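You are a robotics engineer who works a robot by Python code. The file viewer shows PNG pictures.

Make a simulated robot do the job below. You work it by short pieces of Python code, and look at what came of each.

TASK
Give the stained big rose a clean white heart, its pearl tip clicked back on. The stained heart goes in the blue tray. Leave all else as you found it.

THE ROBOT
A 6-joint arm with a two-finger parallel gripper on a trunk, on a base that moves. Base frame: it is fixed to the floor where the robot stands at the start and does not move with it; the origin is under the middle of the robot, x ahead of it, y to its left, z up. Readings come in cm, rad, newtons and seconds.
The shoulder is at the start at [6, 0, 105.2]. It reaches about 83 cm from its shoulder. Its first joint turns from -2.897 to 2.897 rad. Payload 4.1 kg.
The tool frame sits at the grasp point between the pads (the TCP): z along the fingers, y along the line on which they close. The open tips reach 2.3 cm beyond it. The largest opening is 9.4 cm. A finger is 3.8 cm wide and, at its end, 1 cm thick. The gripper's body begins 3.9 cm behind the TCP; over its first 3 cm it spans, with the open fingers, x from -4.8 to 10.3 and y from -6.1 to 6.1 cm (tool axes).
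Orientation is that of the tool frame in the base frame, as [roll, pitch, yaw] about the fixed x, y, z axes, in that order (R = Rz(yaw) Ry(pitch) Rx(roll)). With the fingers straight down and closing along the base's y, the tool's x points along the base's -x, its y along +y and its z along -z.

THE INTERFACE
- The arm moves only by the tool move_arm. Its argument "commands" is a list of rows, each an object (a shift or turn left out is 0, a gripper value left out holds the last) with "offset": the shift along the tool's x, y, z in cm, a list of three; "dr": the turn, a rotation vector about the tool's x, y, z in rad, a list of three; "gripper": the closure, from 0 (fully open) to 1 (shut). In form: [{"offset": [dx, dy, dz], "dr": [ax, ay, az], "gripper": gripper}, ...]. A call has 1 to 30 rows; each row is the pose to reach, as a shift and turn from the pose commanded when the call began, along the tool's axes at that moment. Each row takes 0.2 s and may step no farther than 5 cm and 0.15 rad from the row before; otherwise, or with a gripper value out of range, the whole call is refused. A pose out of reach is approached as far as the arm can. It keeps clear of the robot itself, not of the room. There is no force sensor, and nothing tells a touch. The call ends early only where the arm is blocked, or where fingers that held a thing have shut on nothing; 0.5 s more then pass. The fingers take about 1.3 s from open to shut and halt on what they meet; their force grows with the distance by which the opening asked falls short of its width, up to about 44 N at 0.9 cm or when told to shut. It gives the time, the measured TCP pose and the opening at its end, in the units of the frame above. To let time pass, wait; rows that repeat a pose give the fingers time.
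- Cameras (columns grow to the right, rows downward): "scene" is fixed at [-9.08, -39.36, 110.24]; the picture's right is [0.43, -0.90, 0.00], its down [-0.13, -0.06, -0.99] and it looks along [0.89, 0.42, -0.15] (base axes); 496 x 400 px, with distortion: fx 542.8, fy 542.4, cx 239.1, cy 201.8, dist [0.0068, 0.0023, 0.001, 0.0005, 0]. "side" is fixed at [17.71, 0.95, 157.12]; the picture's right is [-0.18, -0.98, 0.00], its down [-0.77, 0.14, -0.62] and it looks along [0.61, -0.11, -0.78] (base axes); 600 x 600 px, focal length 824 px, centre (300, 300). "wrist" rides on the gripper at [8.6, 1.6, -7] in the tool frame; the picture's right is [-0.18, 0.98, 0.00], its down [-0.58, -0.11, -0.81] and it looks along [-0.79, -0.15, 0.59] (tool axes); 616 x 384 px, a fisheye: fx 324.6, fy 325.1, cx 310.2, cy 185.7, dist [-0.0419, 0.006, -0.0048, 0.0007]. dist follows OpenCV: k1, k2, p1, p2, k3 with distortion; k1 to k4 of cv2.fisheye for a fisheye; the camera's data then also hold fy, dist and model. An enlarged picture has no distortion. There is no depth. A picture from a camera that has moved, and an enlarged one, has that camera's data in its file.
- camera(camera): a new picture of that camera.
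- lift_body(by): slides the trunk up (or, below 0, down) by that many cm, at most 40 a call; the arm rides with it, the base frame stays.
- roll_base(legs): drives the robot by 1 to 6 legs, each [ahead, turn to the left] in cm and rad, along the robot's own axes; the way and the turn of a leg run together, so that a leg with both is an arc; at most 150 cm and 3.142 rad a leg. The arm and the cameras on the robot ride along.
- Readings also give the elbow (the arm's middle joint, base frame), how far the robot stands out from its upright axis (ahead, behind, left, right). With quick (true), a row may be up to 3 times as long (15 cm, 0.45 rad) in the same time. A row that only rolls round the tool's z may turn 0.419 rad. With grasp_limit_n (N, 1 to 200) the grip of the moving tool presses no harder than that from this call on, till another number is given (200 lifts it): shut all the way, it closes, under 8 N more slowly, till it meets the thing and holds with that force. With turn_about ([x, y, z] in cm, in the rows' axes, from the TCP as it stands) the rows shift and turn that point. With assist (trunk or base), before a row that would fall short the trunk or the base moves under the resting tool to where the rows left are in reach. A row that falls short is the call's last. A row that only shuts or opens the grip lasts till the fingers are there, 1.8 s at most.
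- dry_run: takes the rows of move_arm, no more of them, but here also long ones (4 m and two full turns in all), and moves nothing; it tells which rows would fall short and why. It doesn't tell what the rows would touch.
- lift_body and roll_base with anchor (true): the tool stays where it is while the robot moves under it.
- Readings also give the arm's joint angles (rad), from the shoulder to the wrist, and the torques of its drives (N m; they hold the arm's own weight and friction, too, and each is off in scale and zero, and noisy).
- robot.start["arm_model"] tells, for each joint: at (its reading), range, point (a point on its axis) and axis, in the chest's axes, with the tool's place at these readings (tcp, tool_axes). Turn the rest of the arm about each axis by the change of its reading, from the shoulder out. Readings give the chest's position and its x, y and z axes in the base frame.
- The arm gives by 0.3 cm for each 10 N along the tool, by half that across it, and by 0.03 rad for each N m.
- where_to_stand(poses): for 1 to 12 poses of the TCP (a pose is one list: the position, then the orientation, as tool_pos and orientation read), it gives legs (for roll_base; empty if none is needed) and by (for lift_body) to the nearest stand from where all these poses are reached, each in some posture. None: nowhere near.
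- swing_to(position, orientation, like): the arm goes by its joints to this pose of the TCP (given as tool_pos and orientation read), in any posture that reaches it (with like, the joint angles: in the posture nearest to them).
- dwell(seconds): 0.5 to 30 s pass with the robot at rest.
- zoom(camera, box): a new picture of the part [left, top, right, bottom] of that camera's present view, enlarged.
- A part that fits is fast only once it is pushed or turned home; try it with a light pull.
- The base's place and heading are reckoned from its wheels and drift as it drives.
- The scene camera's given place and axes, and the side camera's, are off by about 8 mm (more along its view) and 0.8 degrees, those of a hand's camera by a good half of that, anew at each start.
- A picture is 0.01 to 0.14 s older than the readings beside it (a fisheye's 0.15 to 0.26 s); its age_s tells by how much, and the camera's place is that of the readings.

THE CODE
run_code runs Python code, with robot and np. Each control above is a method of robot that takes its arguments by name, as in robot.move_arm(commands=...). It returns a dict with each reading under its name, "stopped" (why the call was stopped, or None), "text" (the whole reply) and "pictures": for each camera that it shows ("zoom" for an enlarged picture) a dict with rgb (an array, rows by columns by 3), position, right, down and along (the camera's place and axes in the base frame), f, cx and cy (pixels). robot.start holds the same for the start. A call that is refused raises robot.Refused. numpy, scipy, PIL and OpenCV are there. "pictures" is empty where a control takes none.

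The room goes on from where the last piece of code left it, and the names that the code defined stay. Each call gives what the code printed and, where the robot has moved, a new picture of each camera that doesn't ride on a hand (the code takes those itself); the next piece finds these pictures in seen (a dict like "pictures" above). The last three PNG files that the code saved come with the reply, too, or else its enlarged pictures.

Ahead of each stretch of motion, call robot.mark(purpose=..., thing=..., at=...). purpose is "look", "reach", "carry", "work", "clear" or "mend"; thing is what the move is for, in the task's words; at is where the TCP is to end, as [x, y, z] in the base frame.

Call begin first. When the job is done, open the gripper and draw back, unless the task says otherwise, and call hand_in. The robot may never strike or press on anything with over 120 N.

Request:
begin()

```text
The code runs in /workdir/runs/start0.
time: 0.0
tool_pos: [33.44, -25.12, 107.7]
orientation: [-3.141, 0.0, 3.141]
grip_width: 9.42
joint angles: [0.742, 0.047, 0.0, 1.957, 0.0, 1.138, -0.742]
joint torques: [-0.33, -9.58, -0.31, -6.94, -0.06, 0.08, 0.0]
elbow: [9.9, -3.42, 136.18]
trunk travel left (down, up): [-48.2, 10.8]
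robot x, y, heading: [0.16, 0.23, -0.002]
stands out: [38.8, 26.3, 28.7, 31.2]
chest position: [0.0, -0.02, 105.17]
chest axes: [[1.0, 0.0, 0.0], [0.0, 1.0, 0.0], [0.0, 0.0, 1.0]]
at 0 s; pictures: scene, side
```

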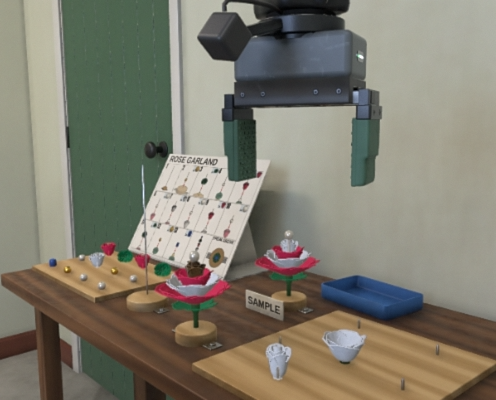

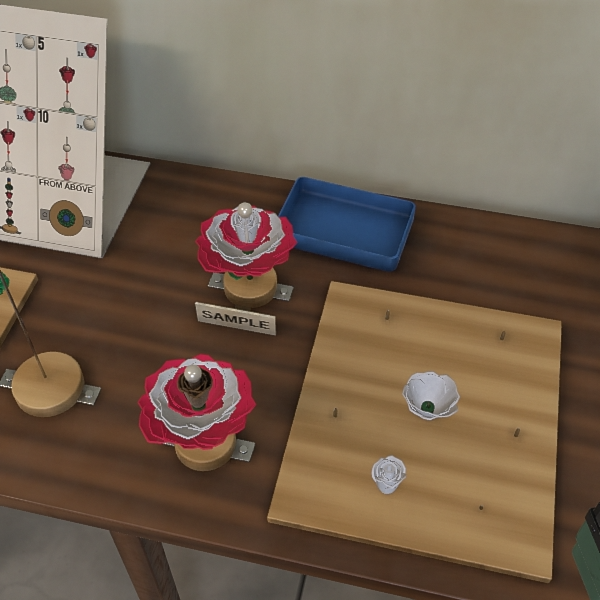

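```python
from PIL import Image
print(robot.start.keys())
print(robot.start['arm_model'])
def sv(p,name):
    Image.fromarray(p['rgb']).save(name)
def Z(cam,box,name):
    r=robot.zoom(camera=cam,box=box); p=r['pictures']['zoom']; sv(p,name); return p
z1=Z('side',[130,340,270,480],'z1.png')
z2=Z('side',[180,190,310,320],'z2.png')
z3=Z('side',[350,365,480,505],'z3.png')
print({k:v for k,v in z1.items() if k!='rgb'}, z1['rgb'].shape)
```

```text
dict_keys(['stopped', 'text', 'time', 'tool_pos', 'orientation', 'grip_width', 'joint angles', 'joint torques', 'elbow', 'trunk travel left (down, up)', 'robot x, y, heading', 'stands out', 'chest position', 'chest axes', 'pictures', 'arm_model'])
{'at': [0.74176, 0.04765, 0.0, 1.95582, 0.0, 1.13795, -0.74159], 'range': [[-2.86234, 2.86234], [-1.46608, 2.05949], [0.0, 0.0], [0.03491, 2.56563], [-2.86234, 2.86234], [-2.00713, 2.00713], [-3.00197, 3.00197]], 'point': [[6.0, 0.0, -16.08], [6.0, 0.0, 0.01], [6.33, -0.3, 9.36], [9.77, -3.45, 31.02], [18.1, -11.09, 29.78], [33.44, -25.13, 20.18], [33.44, -25.13, 13.18]], 'axis': [[0.0, 0.0, -1.0], [0.6755, 0.7373, 0.0], [0.0, 0.0, 0.0], [0.6755, 0.7373, 0.0], [0.6693, -0.6132, -0.4194], [0.6755, 0.7373, -0.0001], [0.0, 0.0, -1.0]], 'slides': [False, False, False, False, False, False, False], 'tcp': [33.43, -25.14, 2.48], 'tool_axes': [[-1.0, 0.0, 0.0], [0.0, 1.0, 0.0], [0.0, 0.0, -1.0]]}
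{'position': array([ 17.71,   0.95, 157.12]), 'right': array([-0.177 , -0.9842,  0.    ]), 'down': array([-0.7702,  0.1385, -0.6225]), 'along': array([ 0.6127, -0.1102, -0.7826]), 'f': 3532.5, 'cx': 728.6, 'cy': -171.4, 'age_s': 0.102} (600, 600, 3)
at 0 s; pictures: z1.png, z2.png, z3.png
```

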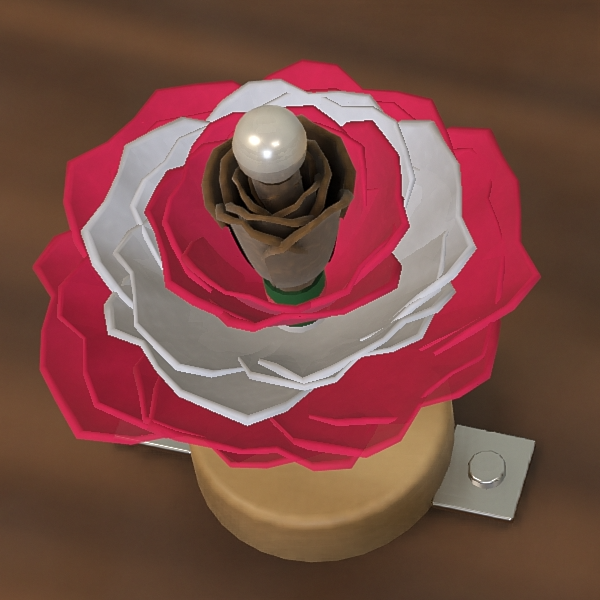

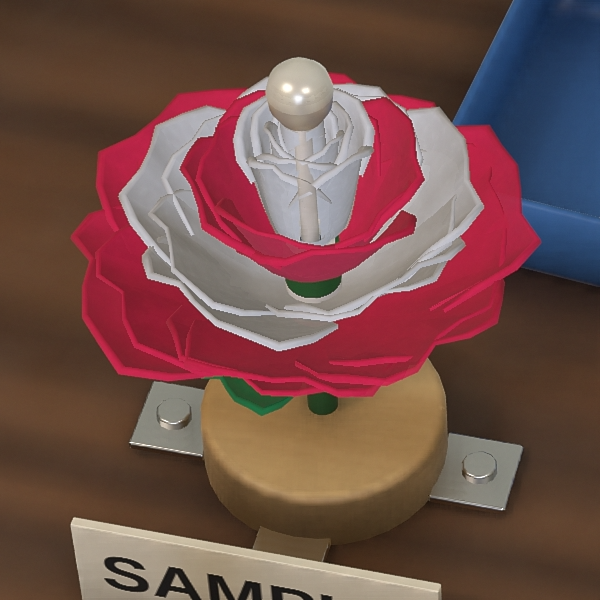

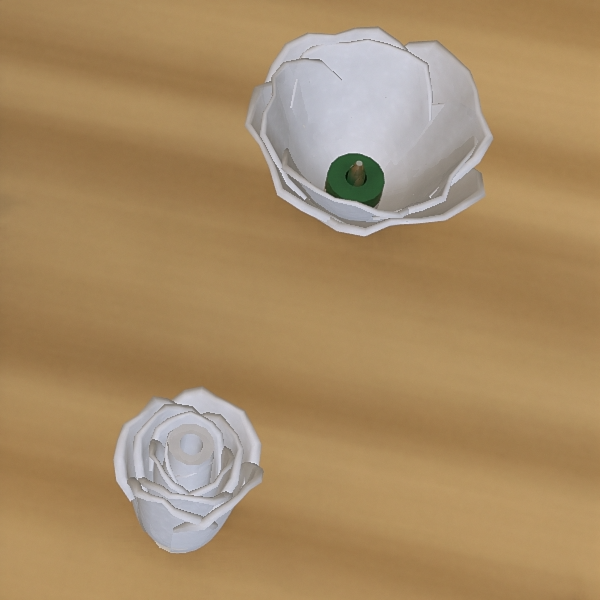

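```python
s1=Z('scene',[145,240,245,355],'z1.png')
s2=Z('scene',[245,220,335,320],'z2.png')
s3=Z('scene',[250,310,380,400],'z3.png')
for z in (s1,s2,s3): print({k:v for k,v in z.items() if k!='rgb'}, z['rgb'].shape)
```

```text
{'position': array([ -9.08, -39.36, 110.24]), 'right': array([ 0.427 , -0.9043,  0.    ]), 'down': array([-0.1334, -0.063 , -0.9891]), 'along': array([ 0.8944,  0.4223, -0.1475]), 'f': 1862.3, 'cx': 399.2, 'cy': -131.2, 'age_s': 0.071} (394, 496, 3)
{'position': array([ -9.08, -39.36, 110.24]), 'right': array([ 0.427 , -0.9043,  0.    ]), 'down': array([-0.1334, -0.063 , -0.9891]), 'along': array([ 0.8944,  0.4223, -0.1475]), 'f': 2141.9, 'cx': 47.2, 'cy': -72.0, 'age_s': 0.071} (394, 496, 3)
{'position': array([ -9.08, -39.36, 110.24]), 'right': array([ 0.427 , -0.9043,  0.    ]), 'down': array([-0.1334, -0.063 , -0.9891]), 'along': array([ 0.8944,  0.4223, -0.1475]), 'f': 2073.8, 'cx': -41.6, 'cy': -387.4, 'age_s': 0.071} (394, 496, 3)
at 0 s; pictures: z1.png, z2.png, z3.png
```

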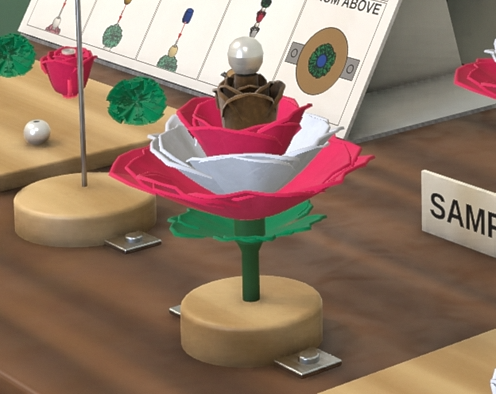

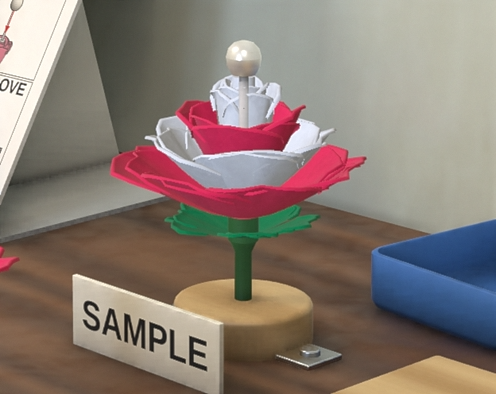

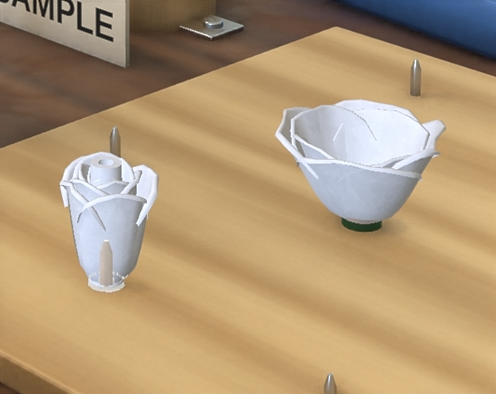

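```python
w=robot.camera(camera='wrist')['pictures']['wrist']; sv(w,'w.png'); print({k:v for k,v in w.items() if k!='rgb'})
s4=Z('scene',[170,245,220,290],'z1.png')
s5=Z('scene',[252,330,305,385],'z2.png')
```

```text
{'position': array([ 24.95, -23.54, 114.66]), 'right': array([1.838e-01, 9.829e-01, 5.000e-04]), 'down': array([ 0.582 , -0.1092,  0.8058]), 'along': array([ 0.7922, -0.1479, -0.5921]), 'f': 324.6, 'cx': 310.2, 'cy': 185.7, 'fy': 325.1, 'dist': array([-0.0419,  0.006 , -0.0048,  0.0007]), 'model': 'fisheye', 'age_s': 0.215}
at 0 s; pictures: w.png, z1.png, z2.png
```

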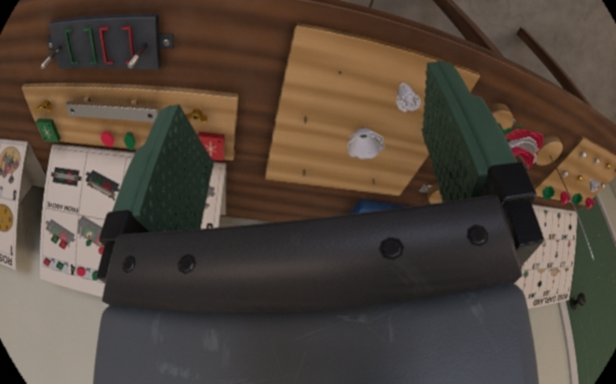

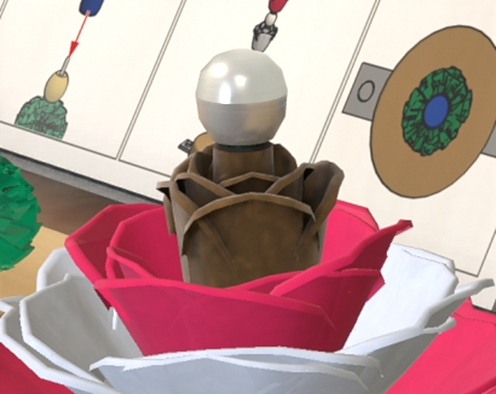

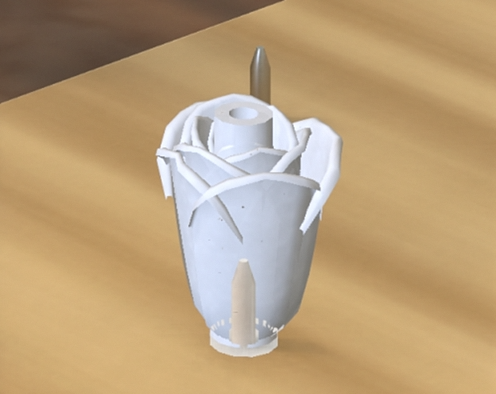

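```python
s6=Z('scene',[130,145,280,285],'z1.png')
s7=Z('scene',[25,220,175,320],'z2.png')
s8=Z('scene',[268,222,310,262],'z3.png')
```

```text
at 0 s; pictures: z1.png, z2.png, z3.png
```

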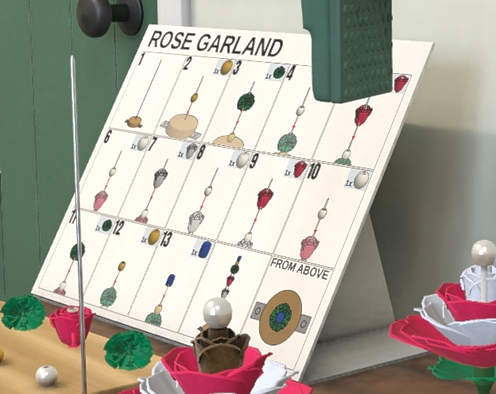

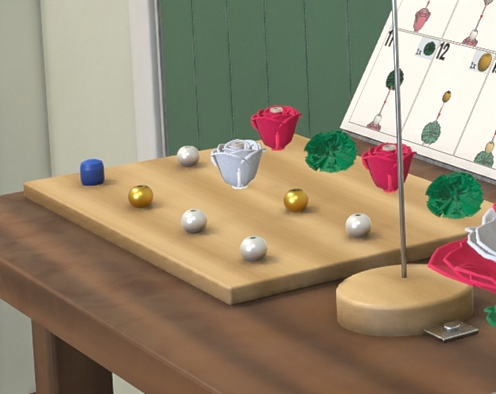

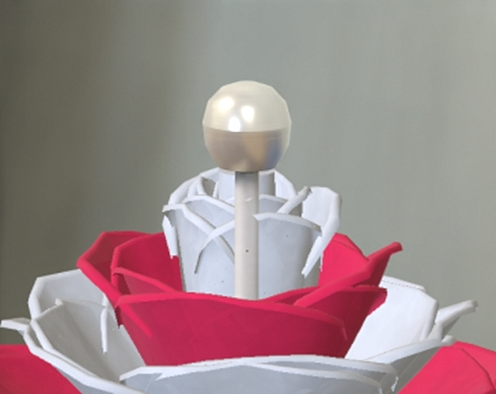

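```python
import cv2
def ray(p,u,v):
    f=p['f']; fy=p.get('fy',f)
    if 'dist' in p and p.get('dist') is not None:
        K=np.array([[f,0,p['cx']],[0,fy,p['cy']],[0,0,1.]])
        pt=np.array([[[u,v]]],float)
        if p.get('model')=='fisheye': x,y=cv2.fisheye.undistortPoints(pt,K,np.array(p['dist'],float)).ravel()
        else: x,y=cv2.undistortPoints(pt,K,np.array(p['dist'],float)).ravel()
    else: x,y=(u-p['cx'])/f,(v-p['cy'])/fy
    d=np.array(p['along'])+x*np.array(p['right'])+y*np.array(p['down'])
    return np.array(p['position'],float), d/np.linalg.norm(d)
def tri(rs):
    A=np.zeros((3,3));b=np.zeros(3)
    for o,d in rs:
        M=np.eye(3)-np.outer(d,d);A+=M;b+=M@o
    X=np.linalg.solve(A,b)
    return X,[float(np.linalg.norm(np.cross(X-o,d))) for o,d in rs]
def onz(r,z):
    o,d=r; return o+d*(z-o[2])/d[2]
np.set_printoptions(precision=3,suppress=True)
SC=robot.start['pictures']['scene']; SI=robot.start['pictures']['side']
print('pearl',tri([ray(s4,241,97),ray(z1,269,143)]))
print('sample pearl',tri([ray(s8,247,127),ray(z2,300,93)]))
print('heart top',tri([ray(s5,243,113),ray(z3,190,443)]))
for a,b in [((360,321),(388,311)),((280,339),(336,409)),((438,345),(503,331)),((403,379),(517,429)),((192,364),(268,518)),((339,310),(331,282))]:
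    print(a,b,tri([ray(SC,*a),ray(SI,*b)]))
print(s4['f'],s5['f'],s8['f'])
z4=Z('side',[460,415,560,515],'z1.png')
z5=Z('side',[270,160,430,290],'z2.png')
z6=Z('side',[310,395,410,495],'z3.png')
```

```text
pearl (array([64.063,  3.277, 88.834]), [0.17535756770835767, 0.17535756770835778])
sample pearl (array([85.49 , -4.898, 88.899]), [0.1861694592164868, 0.18616945921647116])
heart top (array([ 54.292, -14.934,  80.983]), [0.11671156318755074, 0.11671156318755949])
(360, 321) (388, 311) (array([ 76.507, -20.694,  77.623]), [0.204584466377108, 0.20458446637711325])
(280, 339) (336, 409) (array([ 64.028, -11.543,  77.632]), [0.11569639984087984, 0.11569639984088925])
(438, 345) (503, 331) (array([ 70.804, -33.304,  78.048]), [0.167306154570914, 0.16730615457092546])
(403, 379) (517, 429) (array([ 57.805, -30.407,  78.082]), [0.13393471552772082, 0.133934715527723])
(192, 364) (268, 518) (array([53.396, -2.258, 76.245]), [0.24985546397123287, 0.24985546397122707])
(339, 310) (331, 282) (array([ 83.454, -15.19 ,  76.316]), [0.39511561972668663, 0.3951156197266736])
4757.0 3896.0 5347.9
at 0 s; pictures: z1.png, z2.png, z3.png
```

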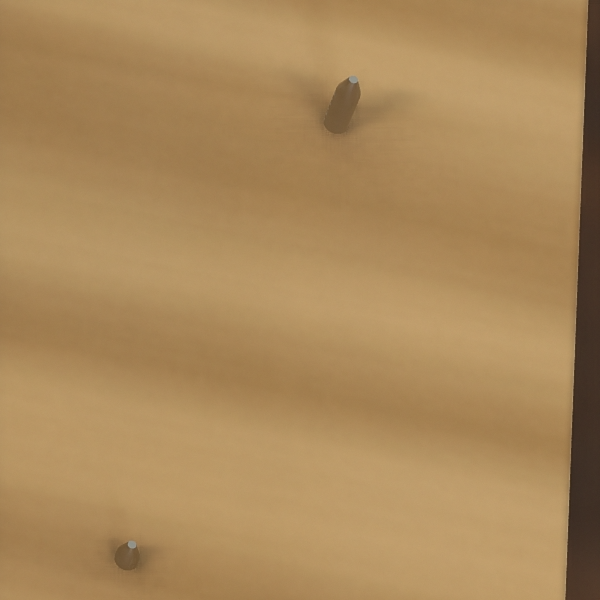

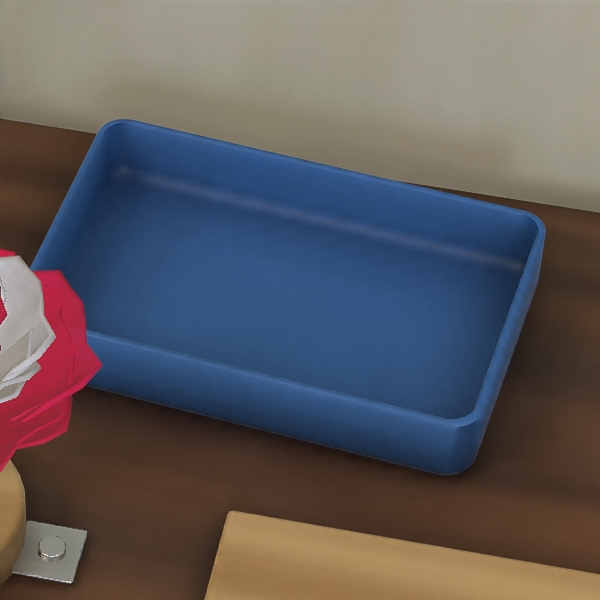

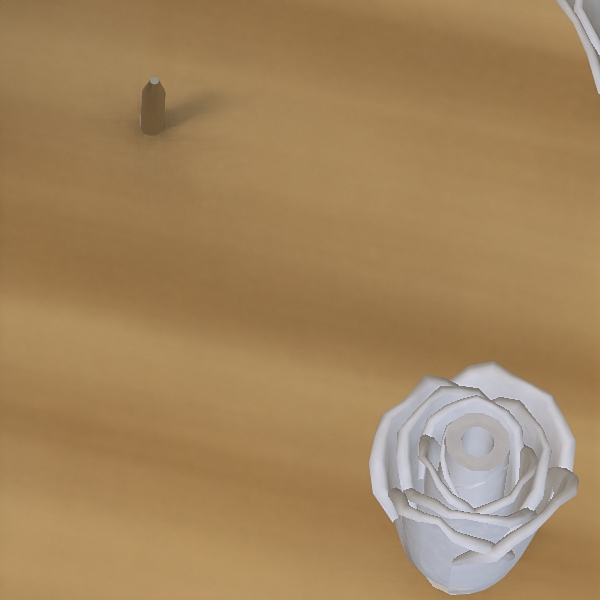

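```python
s9=Z('scene',[310,265,435,330],'z1.png')
wz=Z('wrist',[380,0,616,150],'z2.png')
wz2=Z('wrist',[255,15,485,205],'z3.png')
for uv in [(115,120),(545,212),(475,430),(90,335)]: print('tray',onz(ray(z5,*uv),78))
for uv in [(0,490),(150,522),(300,555),(500,597)]: print('edge',onz(ray(SI,*uv),75))
print('short peg',onz(ray(z4,126,558),76.4))
for uv in [(112,532),(160,541)]: print('leg',onz(ray(SI,*uv),72),onz(ray(SI,*uv),66))
print({k:v for k,v in wz2.items() if k!='rgb'})
```

```text
tray [101.162 -14.153  78.   ]
tray [ 93.667 -28.594  78.   ]
tray [ 83.941 -23.497  78.   ]
tray [ 90.604 -11.362  78.   ]
edge [62.009 25.775 75.   ]
edge [55.514 10.13  75.   ]
edge [49.238 -4.721 75.   ]
edge [ 41.541 -23.445  75.   ]
short peg [ 50.307 -24.079  76.4  ]
leg [56.481 14.572 72.   ] [59.214 15.532 66.   ]
leg [54.556  9.551 72.   ] [57.153 10.158 66.   ]
{'position': array([ 24.95, -23.54, 114.66]), 'right': array([0.184, 0.983, 0.001]), 'down': array([ 0.582, -0.109,  0.806]), 'along': array([ 0.792, -0.148, -0.592]), 'f': 694.2, 'cx': 133.5, 'cy': 519.7, 'age_s': 0.215}
at 0 s; pictures: z1.png, z2.png, z3.png
```

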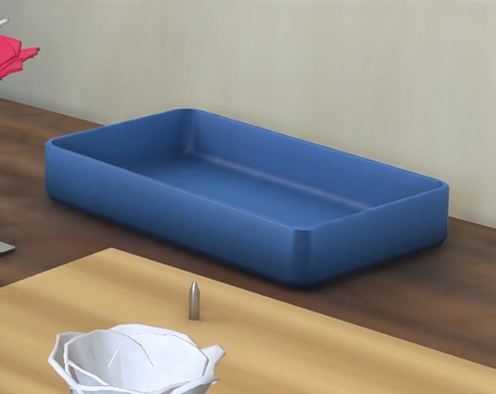

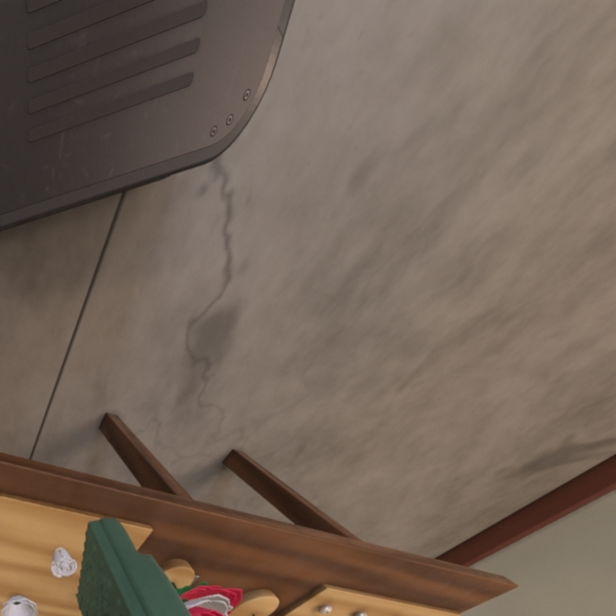

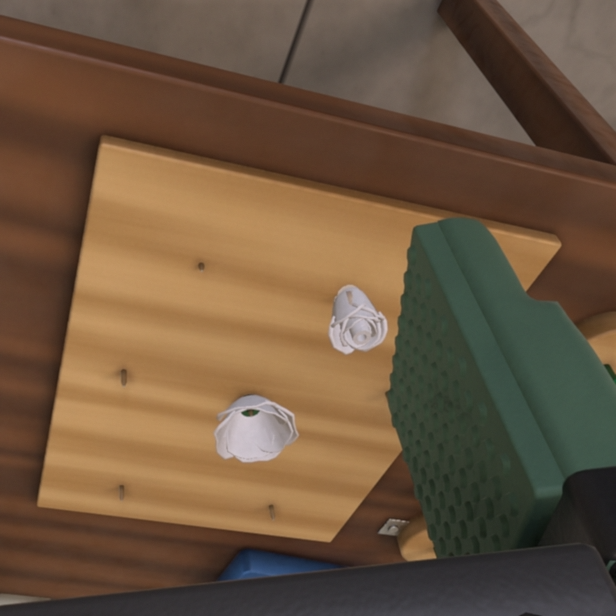

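```python
from scipy.spatial.transform import Rotation as Rot
def proj(p,X):
    X=np.atleast_2d(np.array(X,float))-np.array(p['position'])
    c=np.stack([X@p['right'],X@p['down'],X@p['along']],1)
    f=p['f']; fy=p.get('fy',f); K=np.array([[f,0,p['cx']],[0,fy,p['cy']],[0,0,1.]])
    if p.get('dist') is not None:
        if p.get('model')=='fisheye': uv=cv2.fisheye.projectPoints(c[None],np.zeros(3),np.zeros(3),K,np.array(p['dist'],float))[0].reshape(-1,2)
        else: uv=cv2.projectPoints(c,np.zeros(3),np.zeros(3),K,np.array(p['dist'],float))[0].reshape(-1,2)
    else: uv=c[:,:2]/c[:,2:]*[f,fy]+[p['cx'],p['cy']]
    return uv[0] if len(uv)==1 else uv
def ZA(cam,X,half,name=None):
    p=robot.camera(camera=cam)['pictures'][cam]
    u,v=proj(p,X); H,W=p['rgb'].shape[:2]
    hx=half; hy=half*(0.8 if cam=='scene' else 1)
    u=np.clip(u,hx,W-hx); v=np.clip(v,hy,H-hy)
    z=robot.zoom(camera=cam,box=[int(u-hx),int(v-hy),int(u+hx),int(v+hy)])['pictures']['zoom']
    if name: sv(z,name)
    return z
for z in (20,30,40): print('base corner',onz(ray(wz,215,155),z),onz(ray(wz,0,225),z))
print('leg foot',onz(ray(wz,108,415),0),onz(ray(wz,232,452),0))
P0=dict(pearl=[64.06,3.28,88.83],heart=[54.29,-14.93,80.98],pA=[76.5,-20.69,77.62],pB=[64.03,-11.54,77.63],pC=[70.8,-33.3,78.05],pD=[57.8,-30.4,78.08],pS=[50.3,-24.08,77.0],cL=[53.4,-2.26,76.25],cF=[83.45,-15.19,76.3],spearl=[85.49,-4.9,88.9])
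def sheet(cam,P,keys,half,name,sz=60,k=4):
    out={};tiles=[]
    for key in keys:
        z=ZA(cam,P[key],half); u,v=proj(z,P[key]); u0=int(round(u))-sz//2; v0=int(round(v))-sz//2
        im=np.array(Image.fromarray(z['rgb']).crop((u0,v0,u0+sz,v0+sz)).resize((sz*k,sz*k),Image.BICUBIC))
        cv2.putText(im,key,(3,14),0,0.5,(255,255,0),1)
        out[key]=(z,u0,v0,k,(len(tiles)%4)*sz*k,(len(tiles)//4)*sz*k); tiles.append(im)
    while len(tiles)%4: tiles.append(np.zeros_like(tiles[0]))
    Image.fromarray(np.vstack([np.hstack(tiles[i:i+4]) for i in range(0,len(tiles),4)])).save(name)
    return out
A_sc=sheet('scene',P0,['pearl','spearl','heart','pA','pB','pC','pD','cL'],41,'z1.png',80,3)
A_si=sheet('side',P0,['pearl','spearl','heart','pA','pB','pC','pD','pS'],50,'z2.png',120,2)
A_w=sheet('wrist',P0,['heart','pA','pC','pD','pS','cL'],40,'z3.png',120,2)
```

```text
base corner [24.614 18.078 20.   ] [ 24.799 -17.158  20.   ]
base corner [24.649 13.681 30.   ] [ 24.815 -17.832  30.   ]
base corner [24.685  9.285 40.   ] [ 24.831 -18.507  40.   ]
leg foot [65.264 13.969  0.   ] [83.825 57.167 -0.   ]
at 0 s; pictures: z1.png, z2.png, z3.png
```

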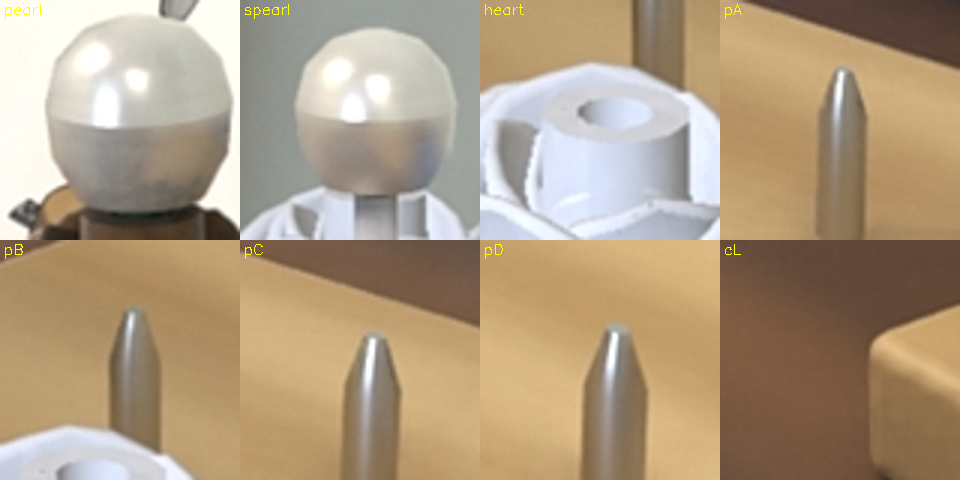

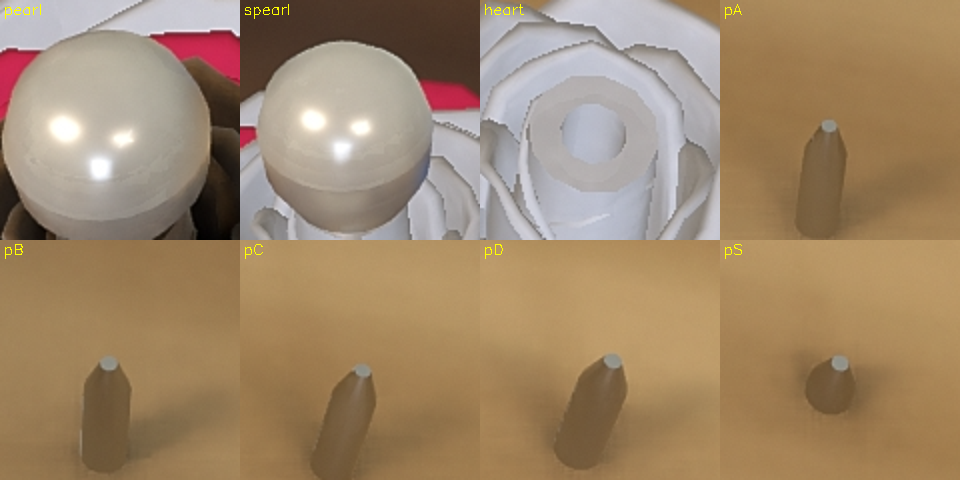

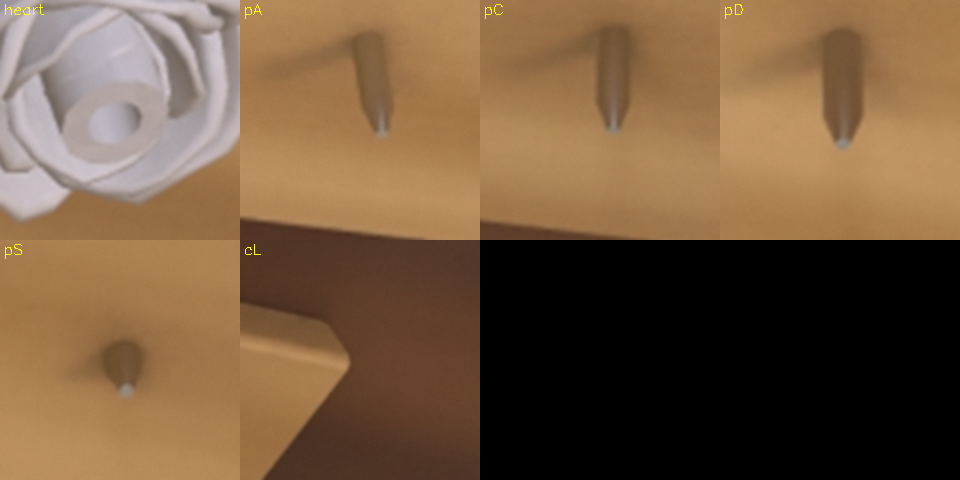

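```python
OBS=[]  # (cam, pic, key, u, v, epoch)
def meta(z): return {k:v for k,v in z.items() if k!='rgb'}
def add(cam,S,key,x,y,ep,name=None):
    z,u0,v0,k,ox,oy=S[key]
    OBS.append((cam,meta(z),name or key,u0+(x-ox+0.5)/k-0.5,v0+(y-oy+0.5)/k-0.5,ep))
for key,xy in dict(pearl=(139,111),spearl=(376,109),heart=(615,112),pA=(843,69),pB=(134,309),pC=(373,336),pD=(618,328)).items(): add('scene',A_sc,key,*xy,0)
for key,xy in dict(pearl=(107,136),spearl=(345,130),heart=(594,133),pA=(829,126),pB=(108,363),pC=(362,370),pD=(612,361),pS=(840,363)).items(): add('side',A_si,key,*xy,0)
for key,xy in dict(heart=(115,122),pA=(382,132),pC=(614,129),pD=(843,143),pS=(126,390)).items(): add('wrist',A_w,key,*xy,0)
f1=ZA('scene',[33.44,-25.12+5.2,106.5],41,'z1.png')
f2=ZA('scene',[33.44,-25.12-5.2,106.5],41,'z2.png')
f3=Z('wrist',[130,20,500,300],'z3.png')
for sx in (-1.9,1.9):
  for y in (4.71,5.71):
    print(sx,y,proj(f1,[33.44+sx,-25.12+y,105.4]),proj(f2,[33.44+sx,-25.12-y,105.4]),proj(f3,[33.44+sx,-25.12+y,105.4]),proj(f3,[33.44+sx,-25.12-y,105.4]))
```

```text
-1.9 4.71 [227.764 291.64 ] [179.46 295.99] [470.364 196.984] [119.715 252.87 ]
-1.9 5.71 [163.249 288.373] [258.718 300.003] [513.272 190.146] [ 87.361 258.026]
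1.9 4.71 [335.129 266.972] [245.084 266.474] [452.827 302.654] [175.929 336.998]
1.9 5.71 [274.173 264.146] [318.855 269.895] [485.679 298.58 ] [149.597 340.264]
at 0 s; pictures: z1.png, z2.png, z3.png
```

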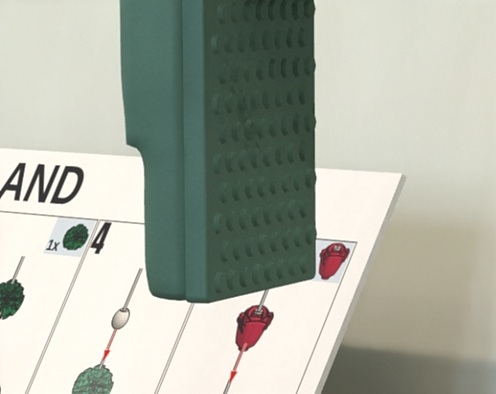

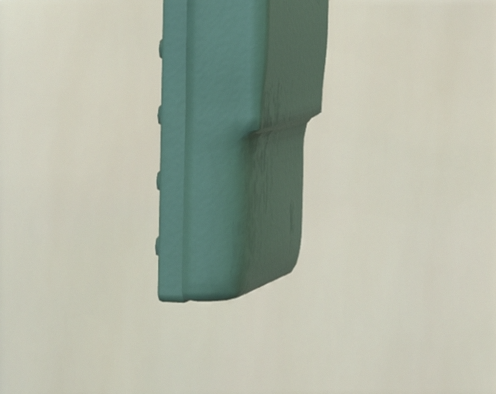

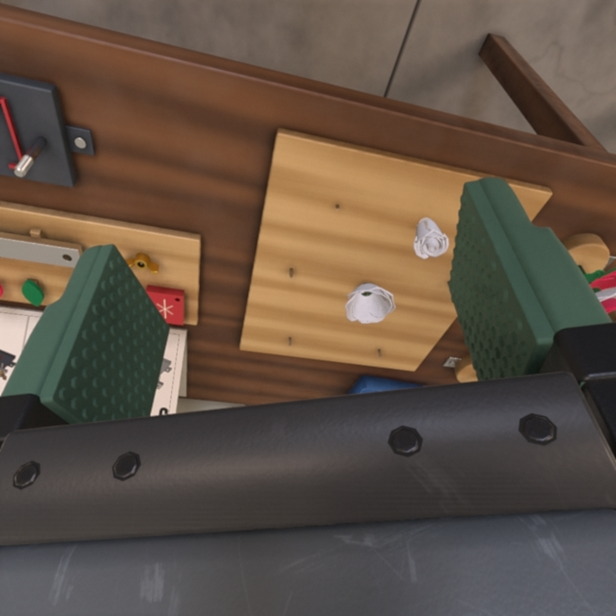

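```python
st=robot.start
def pose(r): return np.array(r['tool_pos'],float), Rot.from_euler('xyz',r['orientation']).as_matrix()
p0,R0=pose(st)
FP={'F++':[1.9,4.71,2.3],'F-+':[-1.9,4.71,2.3],'F+-':[1.9,-4.71,2.3],'F--':[-1.9,-4.71,2.3]}
PF={k:p0+R0@np.array(v) for k,v in FP.items()}
A_f=sheet('wrist',PF,list(PF),40,'z1.png',280,1)
print(st['tool_pos'],st['orientation'],st['grip_width'])
print([A_f[k][0]['f'] for k in A_f])
print(repr(w['position']),repr(w['along']))
```

```text
[33.44, -25.12, 107.7] [-3.141, 0.0, 3.141] 9.42
[1767.7, 2039.6, 1858.2, 2220.2]
array([ 24.95, -23.54, 114.66]) array([ 0.792, -0.148, -0.592])
at 0 s; pictures: z1.png
```

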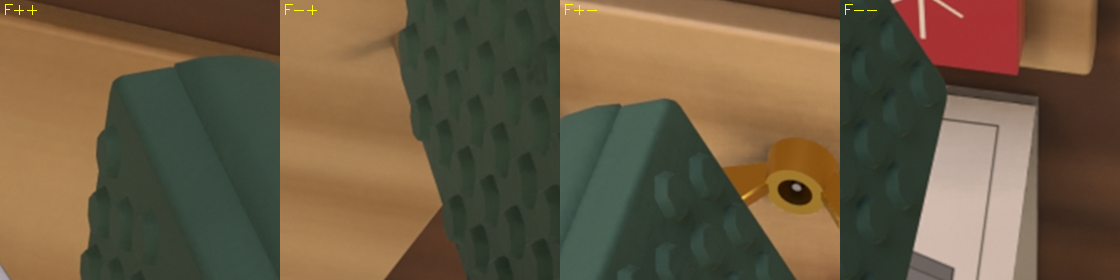

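```python
for key,xy in {'F++':(113,77),'F+-':(675,97),'F--':(948,88)}.items(): add('wrist',A_f,key,*xy,0)
OBS.append(('scene',meta(f1),'F++',209,303,0));OBS.append(('scene',meta(f1),'F-+',315,279,0));OBS.append(('scene',meta(f2),'F+-',158,302,0))
EP={0:dict(p=p0,R=R0,w=st['grip_width'],base=0)}
t1=Z('wrist',[250,0,616,60],'z1.png')
print(meta(t1))
def Rtool(yaw,tilt=0):
    # fingers down, tool -x along heading yaw; tilt leans the fingers outward
    return Rot.from_euler('z',yaw).as_matrix()@Rot.from_euler('y',-tilt).as_matrix()@np.diag([-1.,1,-1])
def eul(R): return Rot.from_matrix(R).as_euler('xyz').tolist()
for tl in (0,0.2,0.35,0.5):
    R=Rtool(-0.27,tl); p=np.array([92.5,-18.8,75.4])-6*R[:,2]
    r=robot.where_to_stand(poses=[list(p)+eul(R),[64,3.3,90]+eul(Rtool(0.5)),[50.3,-24,78.8]+eul(Rtool(0))])
    print(tl,r['text'])
```

```text
{'position': array([ 24.95, -23.54, 114.66]), 'right': array([0.184, 0.983, 0.001]), 'down': array([ 0.582, -0.109,  0.806]), 'along': array([ 0.792, -0.148, -0.592]), 'f': 261.0, 'cx': 56.2, 'cy': 559.5, 'age_s': 0.215}
0 legs: [[30.0, 0.0]]
by: 0.0
0.2 legs: [[30.0, 0.0]]
by: 0.0
0.35 legs: [[30.0, 0.0]]
by: 0.0
0.5 legs: [[30.0, 0.0]]
by: 0.0
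at 0 s; pictures: scene, side, z1.png
```

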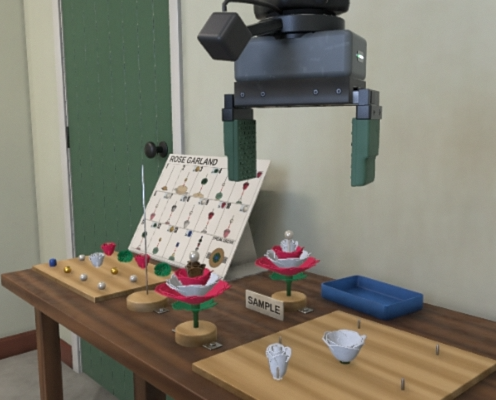

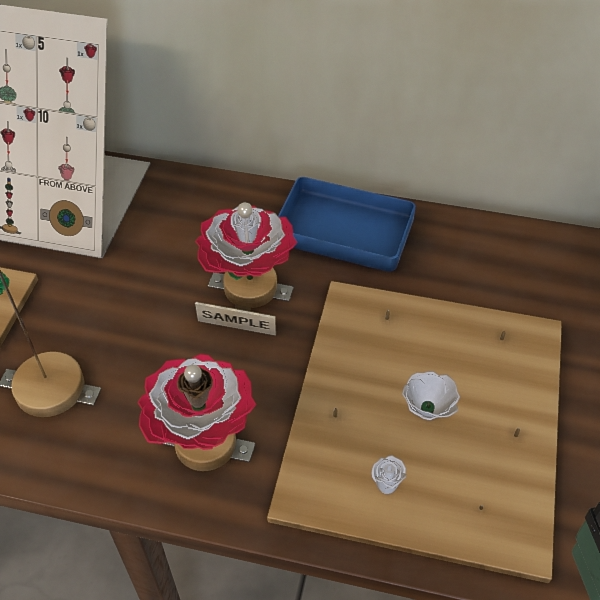

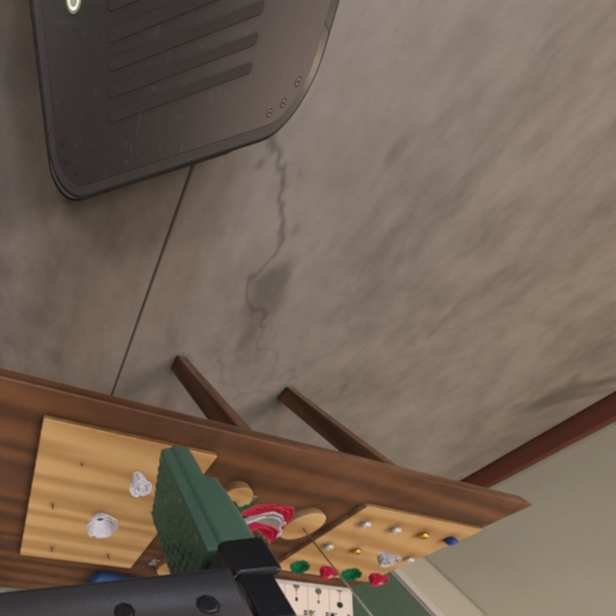

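```python
for X in ([20,0,72],[15,0,72],[12,0,72],[15,-8,72],[15,0,40]): print(X,proj(t1,X))
CMD=dict(p=p0.copy(),R=R0.copy())
def row(p,R,g=None,frm=None):
    pc,Rc=(CMD['p'],CMD['R']) if frm is None else frm
    d=dict(offset=(Rc.T@(np.array(p)-pc)).tolist(),dr=Rot.from_matrix(Rc.T@R).as_rotvec().tolist())
    if g is not None: d['gripper']=float(g)
    return d
for adv in (16,19,22):
  for tl in (0,0.2,0.35):
    R=Rtool(-0.27,tl); p=np.array([92.5-adv,-18.8,75.4])-6*R[:,2]
    r=robot.dry_run(commands=[row(p+[0,0,6],R),row(p,R)])
    print(adv,tl,r['text'][:300].replace('\n',' | '))
```

```text
[20, 0, 72] [380.788 -22.646]
[15, 0, 72] [ 456.055 -243.257]
[12, 0, 72] [ 526.062 -448.453]
[15, -8, 72] [ 288.568 -165.142]
[15, 0, 40] [225.245  14.946]
16 0 would fall short: row 1, 2 (row 1: the arm is stretched; short by 9.5 cm and 0.052 rad; no clear posture reaches the last pose from here; it does with the base 20.0 cm ahead and 0.0 to the left; with assist the robot looks for a place from which the rows are in reach)
16 0.2 would fall short: row 1, 2 (row 1: the arm is stretched; short by 3.9 cm and 0.035 rad; no clear posture reaches the last pose from here; it does with the base 10.0 cm ahead and 0.0 to the left; with assist the robot looks for a place from which the rows are in reach)
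16 0.35 every row is in reach
19 0 would fall short: row 1, 2 (row 1: the arm is stretched; short by 6.0 cm and 0.035 rad; no clear posture reaches the last pose from here; it does with the base 20.0 cm ahead and 0.0 to the left; with assist the robot looks for a place from which the rows are in reach)
19 0.2 would fall short: row 2 (row 2: the arm is stretched; short by 3.0 cm and 0.0 rad; the last pose is in reach with the trunk moved by -5.0 cm; with assist the robot looks for a place from which the rows are in reach)
19 0.35 every row is in reach
22 0 would fall short: row 1, 2 (row 1: the arm is stretched; short by 2.4 cm and 0.017 rad; no clear posture reaches the last pose from here; it does with the base 10.0 cm ahead and 0.0 to the left; it does with the tool turned by [-0.14, -0.506, 0.0] rad about the base axes; with assist the robot looks
22 0.2 every row is in reach
22 0.35 every row is in reach
at 0 s; pictures: scene, side
```

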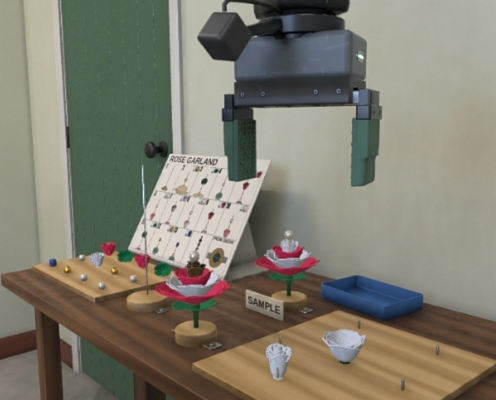

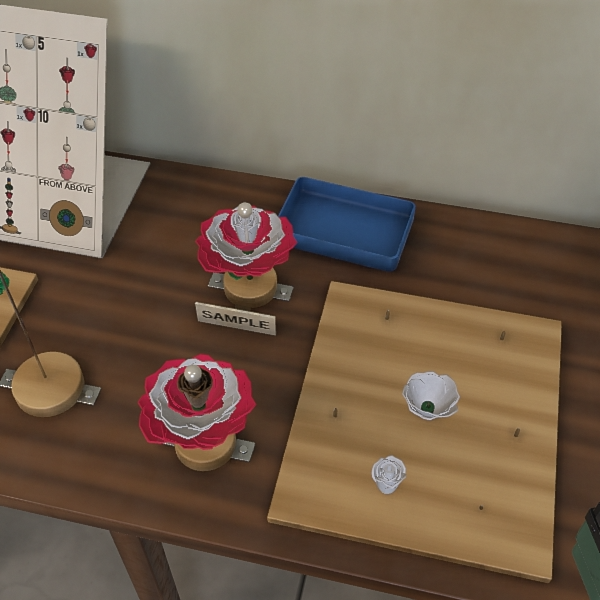

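```python
keep=dict(hs=ZA('scene',[54.3,-14.9,78.6],41),hi=ZA('side',[54.3,-14.9,79],50),hw=ZA('wrist',[54.3,-14.9,79],32),bs=ZA('scene',[64.06,3.28,87],41),bi=ZA('side',[64.06,3.28,87],50))
robot.mark(purpose='reach',thing='pearl tip of the stained big rose',at=[51.4,-25.1,107.7])
r=robot.roll_base(legs=[[18,0]])
print(r['text'])
r1=r
for c in ('scene','side'): print(meta(robot.camera(camera=c)['pictures'][c]))
```

```text
time: 1.7
tool_pos: [51.79, -24.82, 107.63]
orientation: [-3.141, 0.0, -3.141]
grip_width: 9.42
joint angles: [0.742, 0.047, 0.0, 1.957, 0.0, 1.138, -0.742]
joint torques: [-0.61, -9.55, 0.01, -6.38, -0.06, 0.08, -0.03]
elbow: [28.19, -2.95, 136.31]
trunk travel left (down, up): [-48.2, 10.8]
robot x, y, heading: [18.16, 0.16, 0.004]
stands out: [38.8, 25.8, 28.7, 31.2]
chest position: [18.41, 0.08, 105.18]
chest axes: [[1.0, 0.0024, -0.0003], [-0.0024, 1.0, 0.0], [0.0003, 0.0, 1.0]]
{'position': array([ -9.08, -39.36, 110.24]), 'right': array([ 0.427, -0.904,  0.   ]), 'down': array([-0.133, -0.063, -0.989]), 'along': array([ 0.894,  0.422, -0.147]), 'f': 542.8, 'cx': 239.1, 'cy': 201.8, 'fy': 542.4, 'dist': array([0.007, 0.002, 0.001, 0.001, 0.   ]), 'model': 'radial', 'age_s': 0.111}
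{'position': array([ 17.71,   0.95, 157.12]), 'right': array([-0.177, -0.984,  0.   ]), 'down': array([-0.77 ,  0.139, -0.623]), 'along': array([ 0.613, -0.11 , -0.783]), 'f': 824.2, 'cx': 300.0, 'cy': 300.0, 'age_s': 0.075}
at 2 s; pictures: scene, side, 098_zoom.png, 100_zoom.png, 102_zoom.png
```

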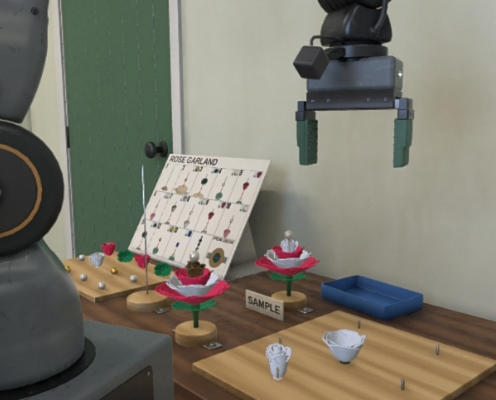

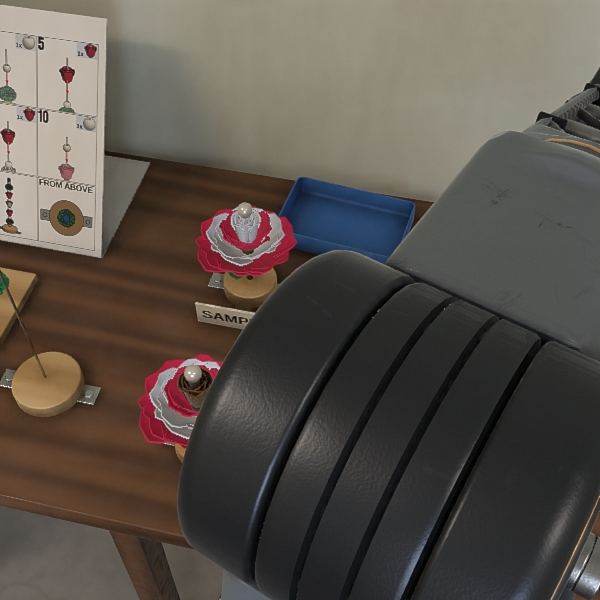

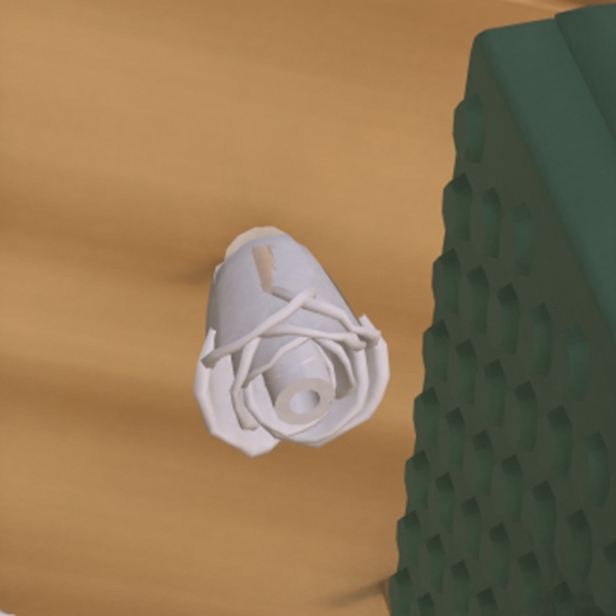

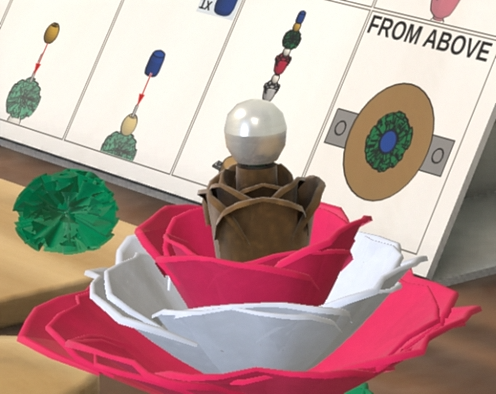

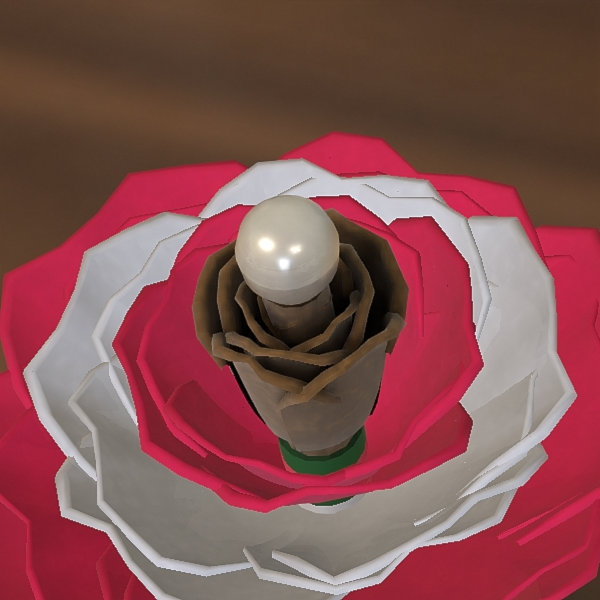

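```python
p1,R1=pose(r1); EP[1]=dict(p=p1,R=R1,w=r1['grip_width'],base=1)
w1=robot.camera(camera='wrist')['pictures']['wrist']; sv(w1,'z1.png')
B_w=sheet('wrist',P0,['heart','pA','pB','pC','pD','pS','pearl','spearl'],40,'z2.png',120,2)
PF={k:p1+R1@np.array(v) for k,v in FP.items()}
B_f=sheet('scene',PF,list(PF),41,'z3.png',120,2)
print(meta(w1))
```

```text
{'position': array([ 43.28, -23.3 , 114.71]), 'right': array([0.18 , 0.984, 0.   ]), 'down': array([ 0.582, -0.107,  0.806]), 'along': array([ 0.793, -0.145, -0.592]), 'f': 324.6, 'cx': 310.2, 'cy': 185.7, 'fy': 325.1, 'dist': array([-0.042,  0.006, -0.005,  0.001]), 'model': 'fisheye', 'age_s': 0.188}
at 2 s; pictures: z1.png, z2.png, z3.png
```

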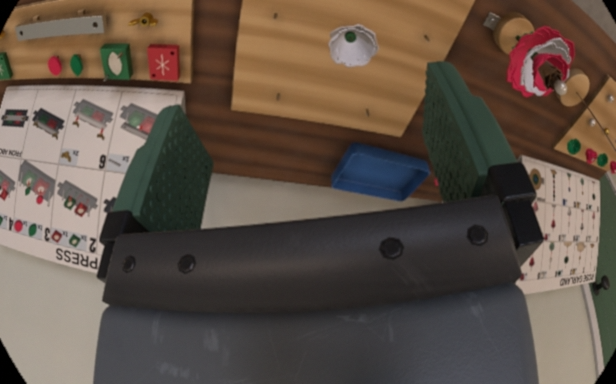

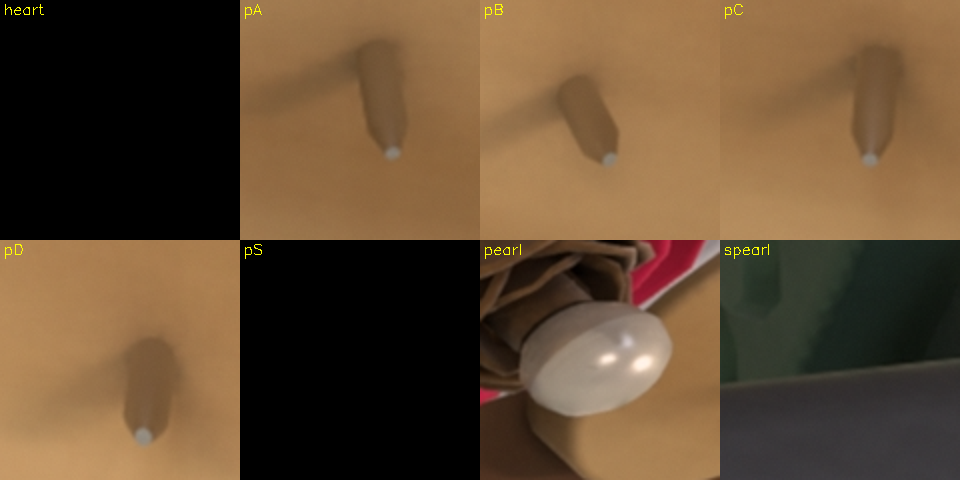

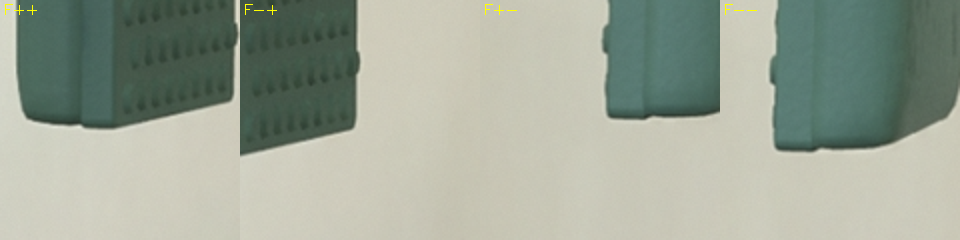

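```python
from scipy.optimize import least_squares
for key,xy in dict(pA=(392,153),pB=(610,160),pC=(870,159),pD=(143,436),pearl=(595,358)).items(): add('wrist',B_w,key,*xy,1)
for key,xy in {'F++':(114,128),'F-+':(356,128),'F+-':(606,119)}.items(): add('scene',B_f,key,*xy,1)
def cam_in_tool(z,p,R): return R.T@(z['position']-p), R.T@np.stack([z['right'],z['down'],z['along']],1)
print(cam_in_tool(w,p0,R0)); print(cam_in_tool(w1,p1,R1))
```

```text
(array([ 8.491,  1.571, -6.961]), array([[-0.183, -0.582, -0.792],
       [ 0.983, -0.109, -0.147],
       [-0.001, -0.806,  0.592]]))
(array([ 8.509,  1.521, -7.081]), array([[-0.181, -0.582, -0.793],
       [ 0.983, -0.108, -0.145],
       [-0.001, -0.806,  0.592]]))
at 2 s; pictures: none, as the robot has not moved
```

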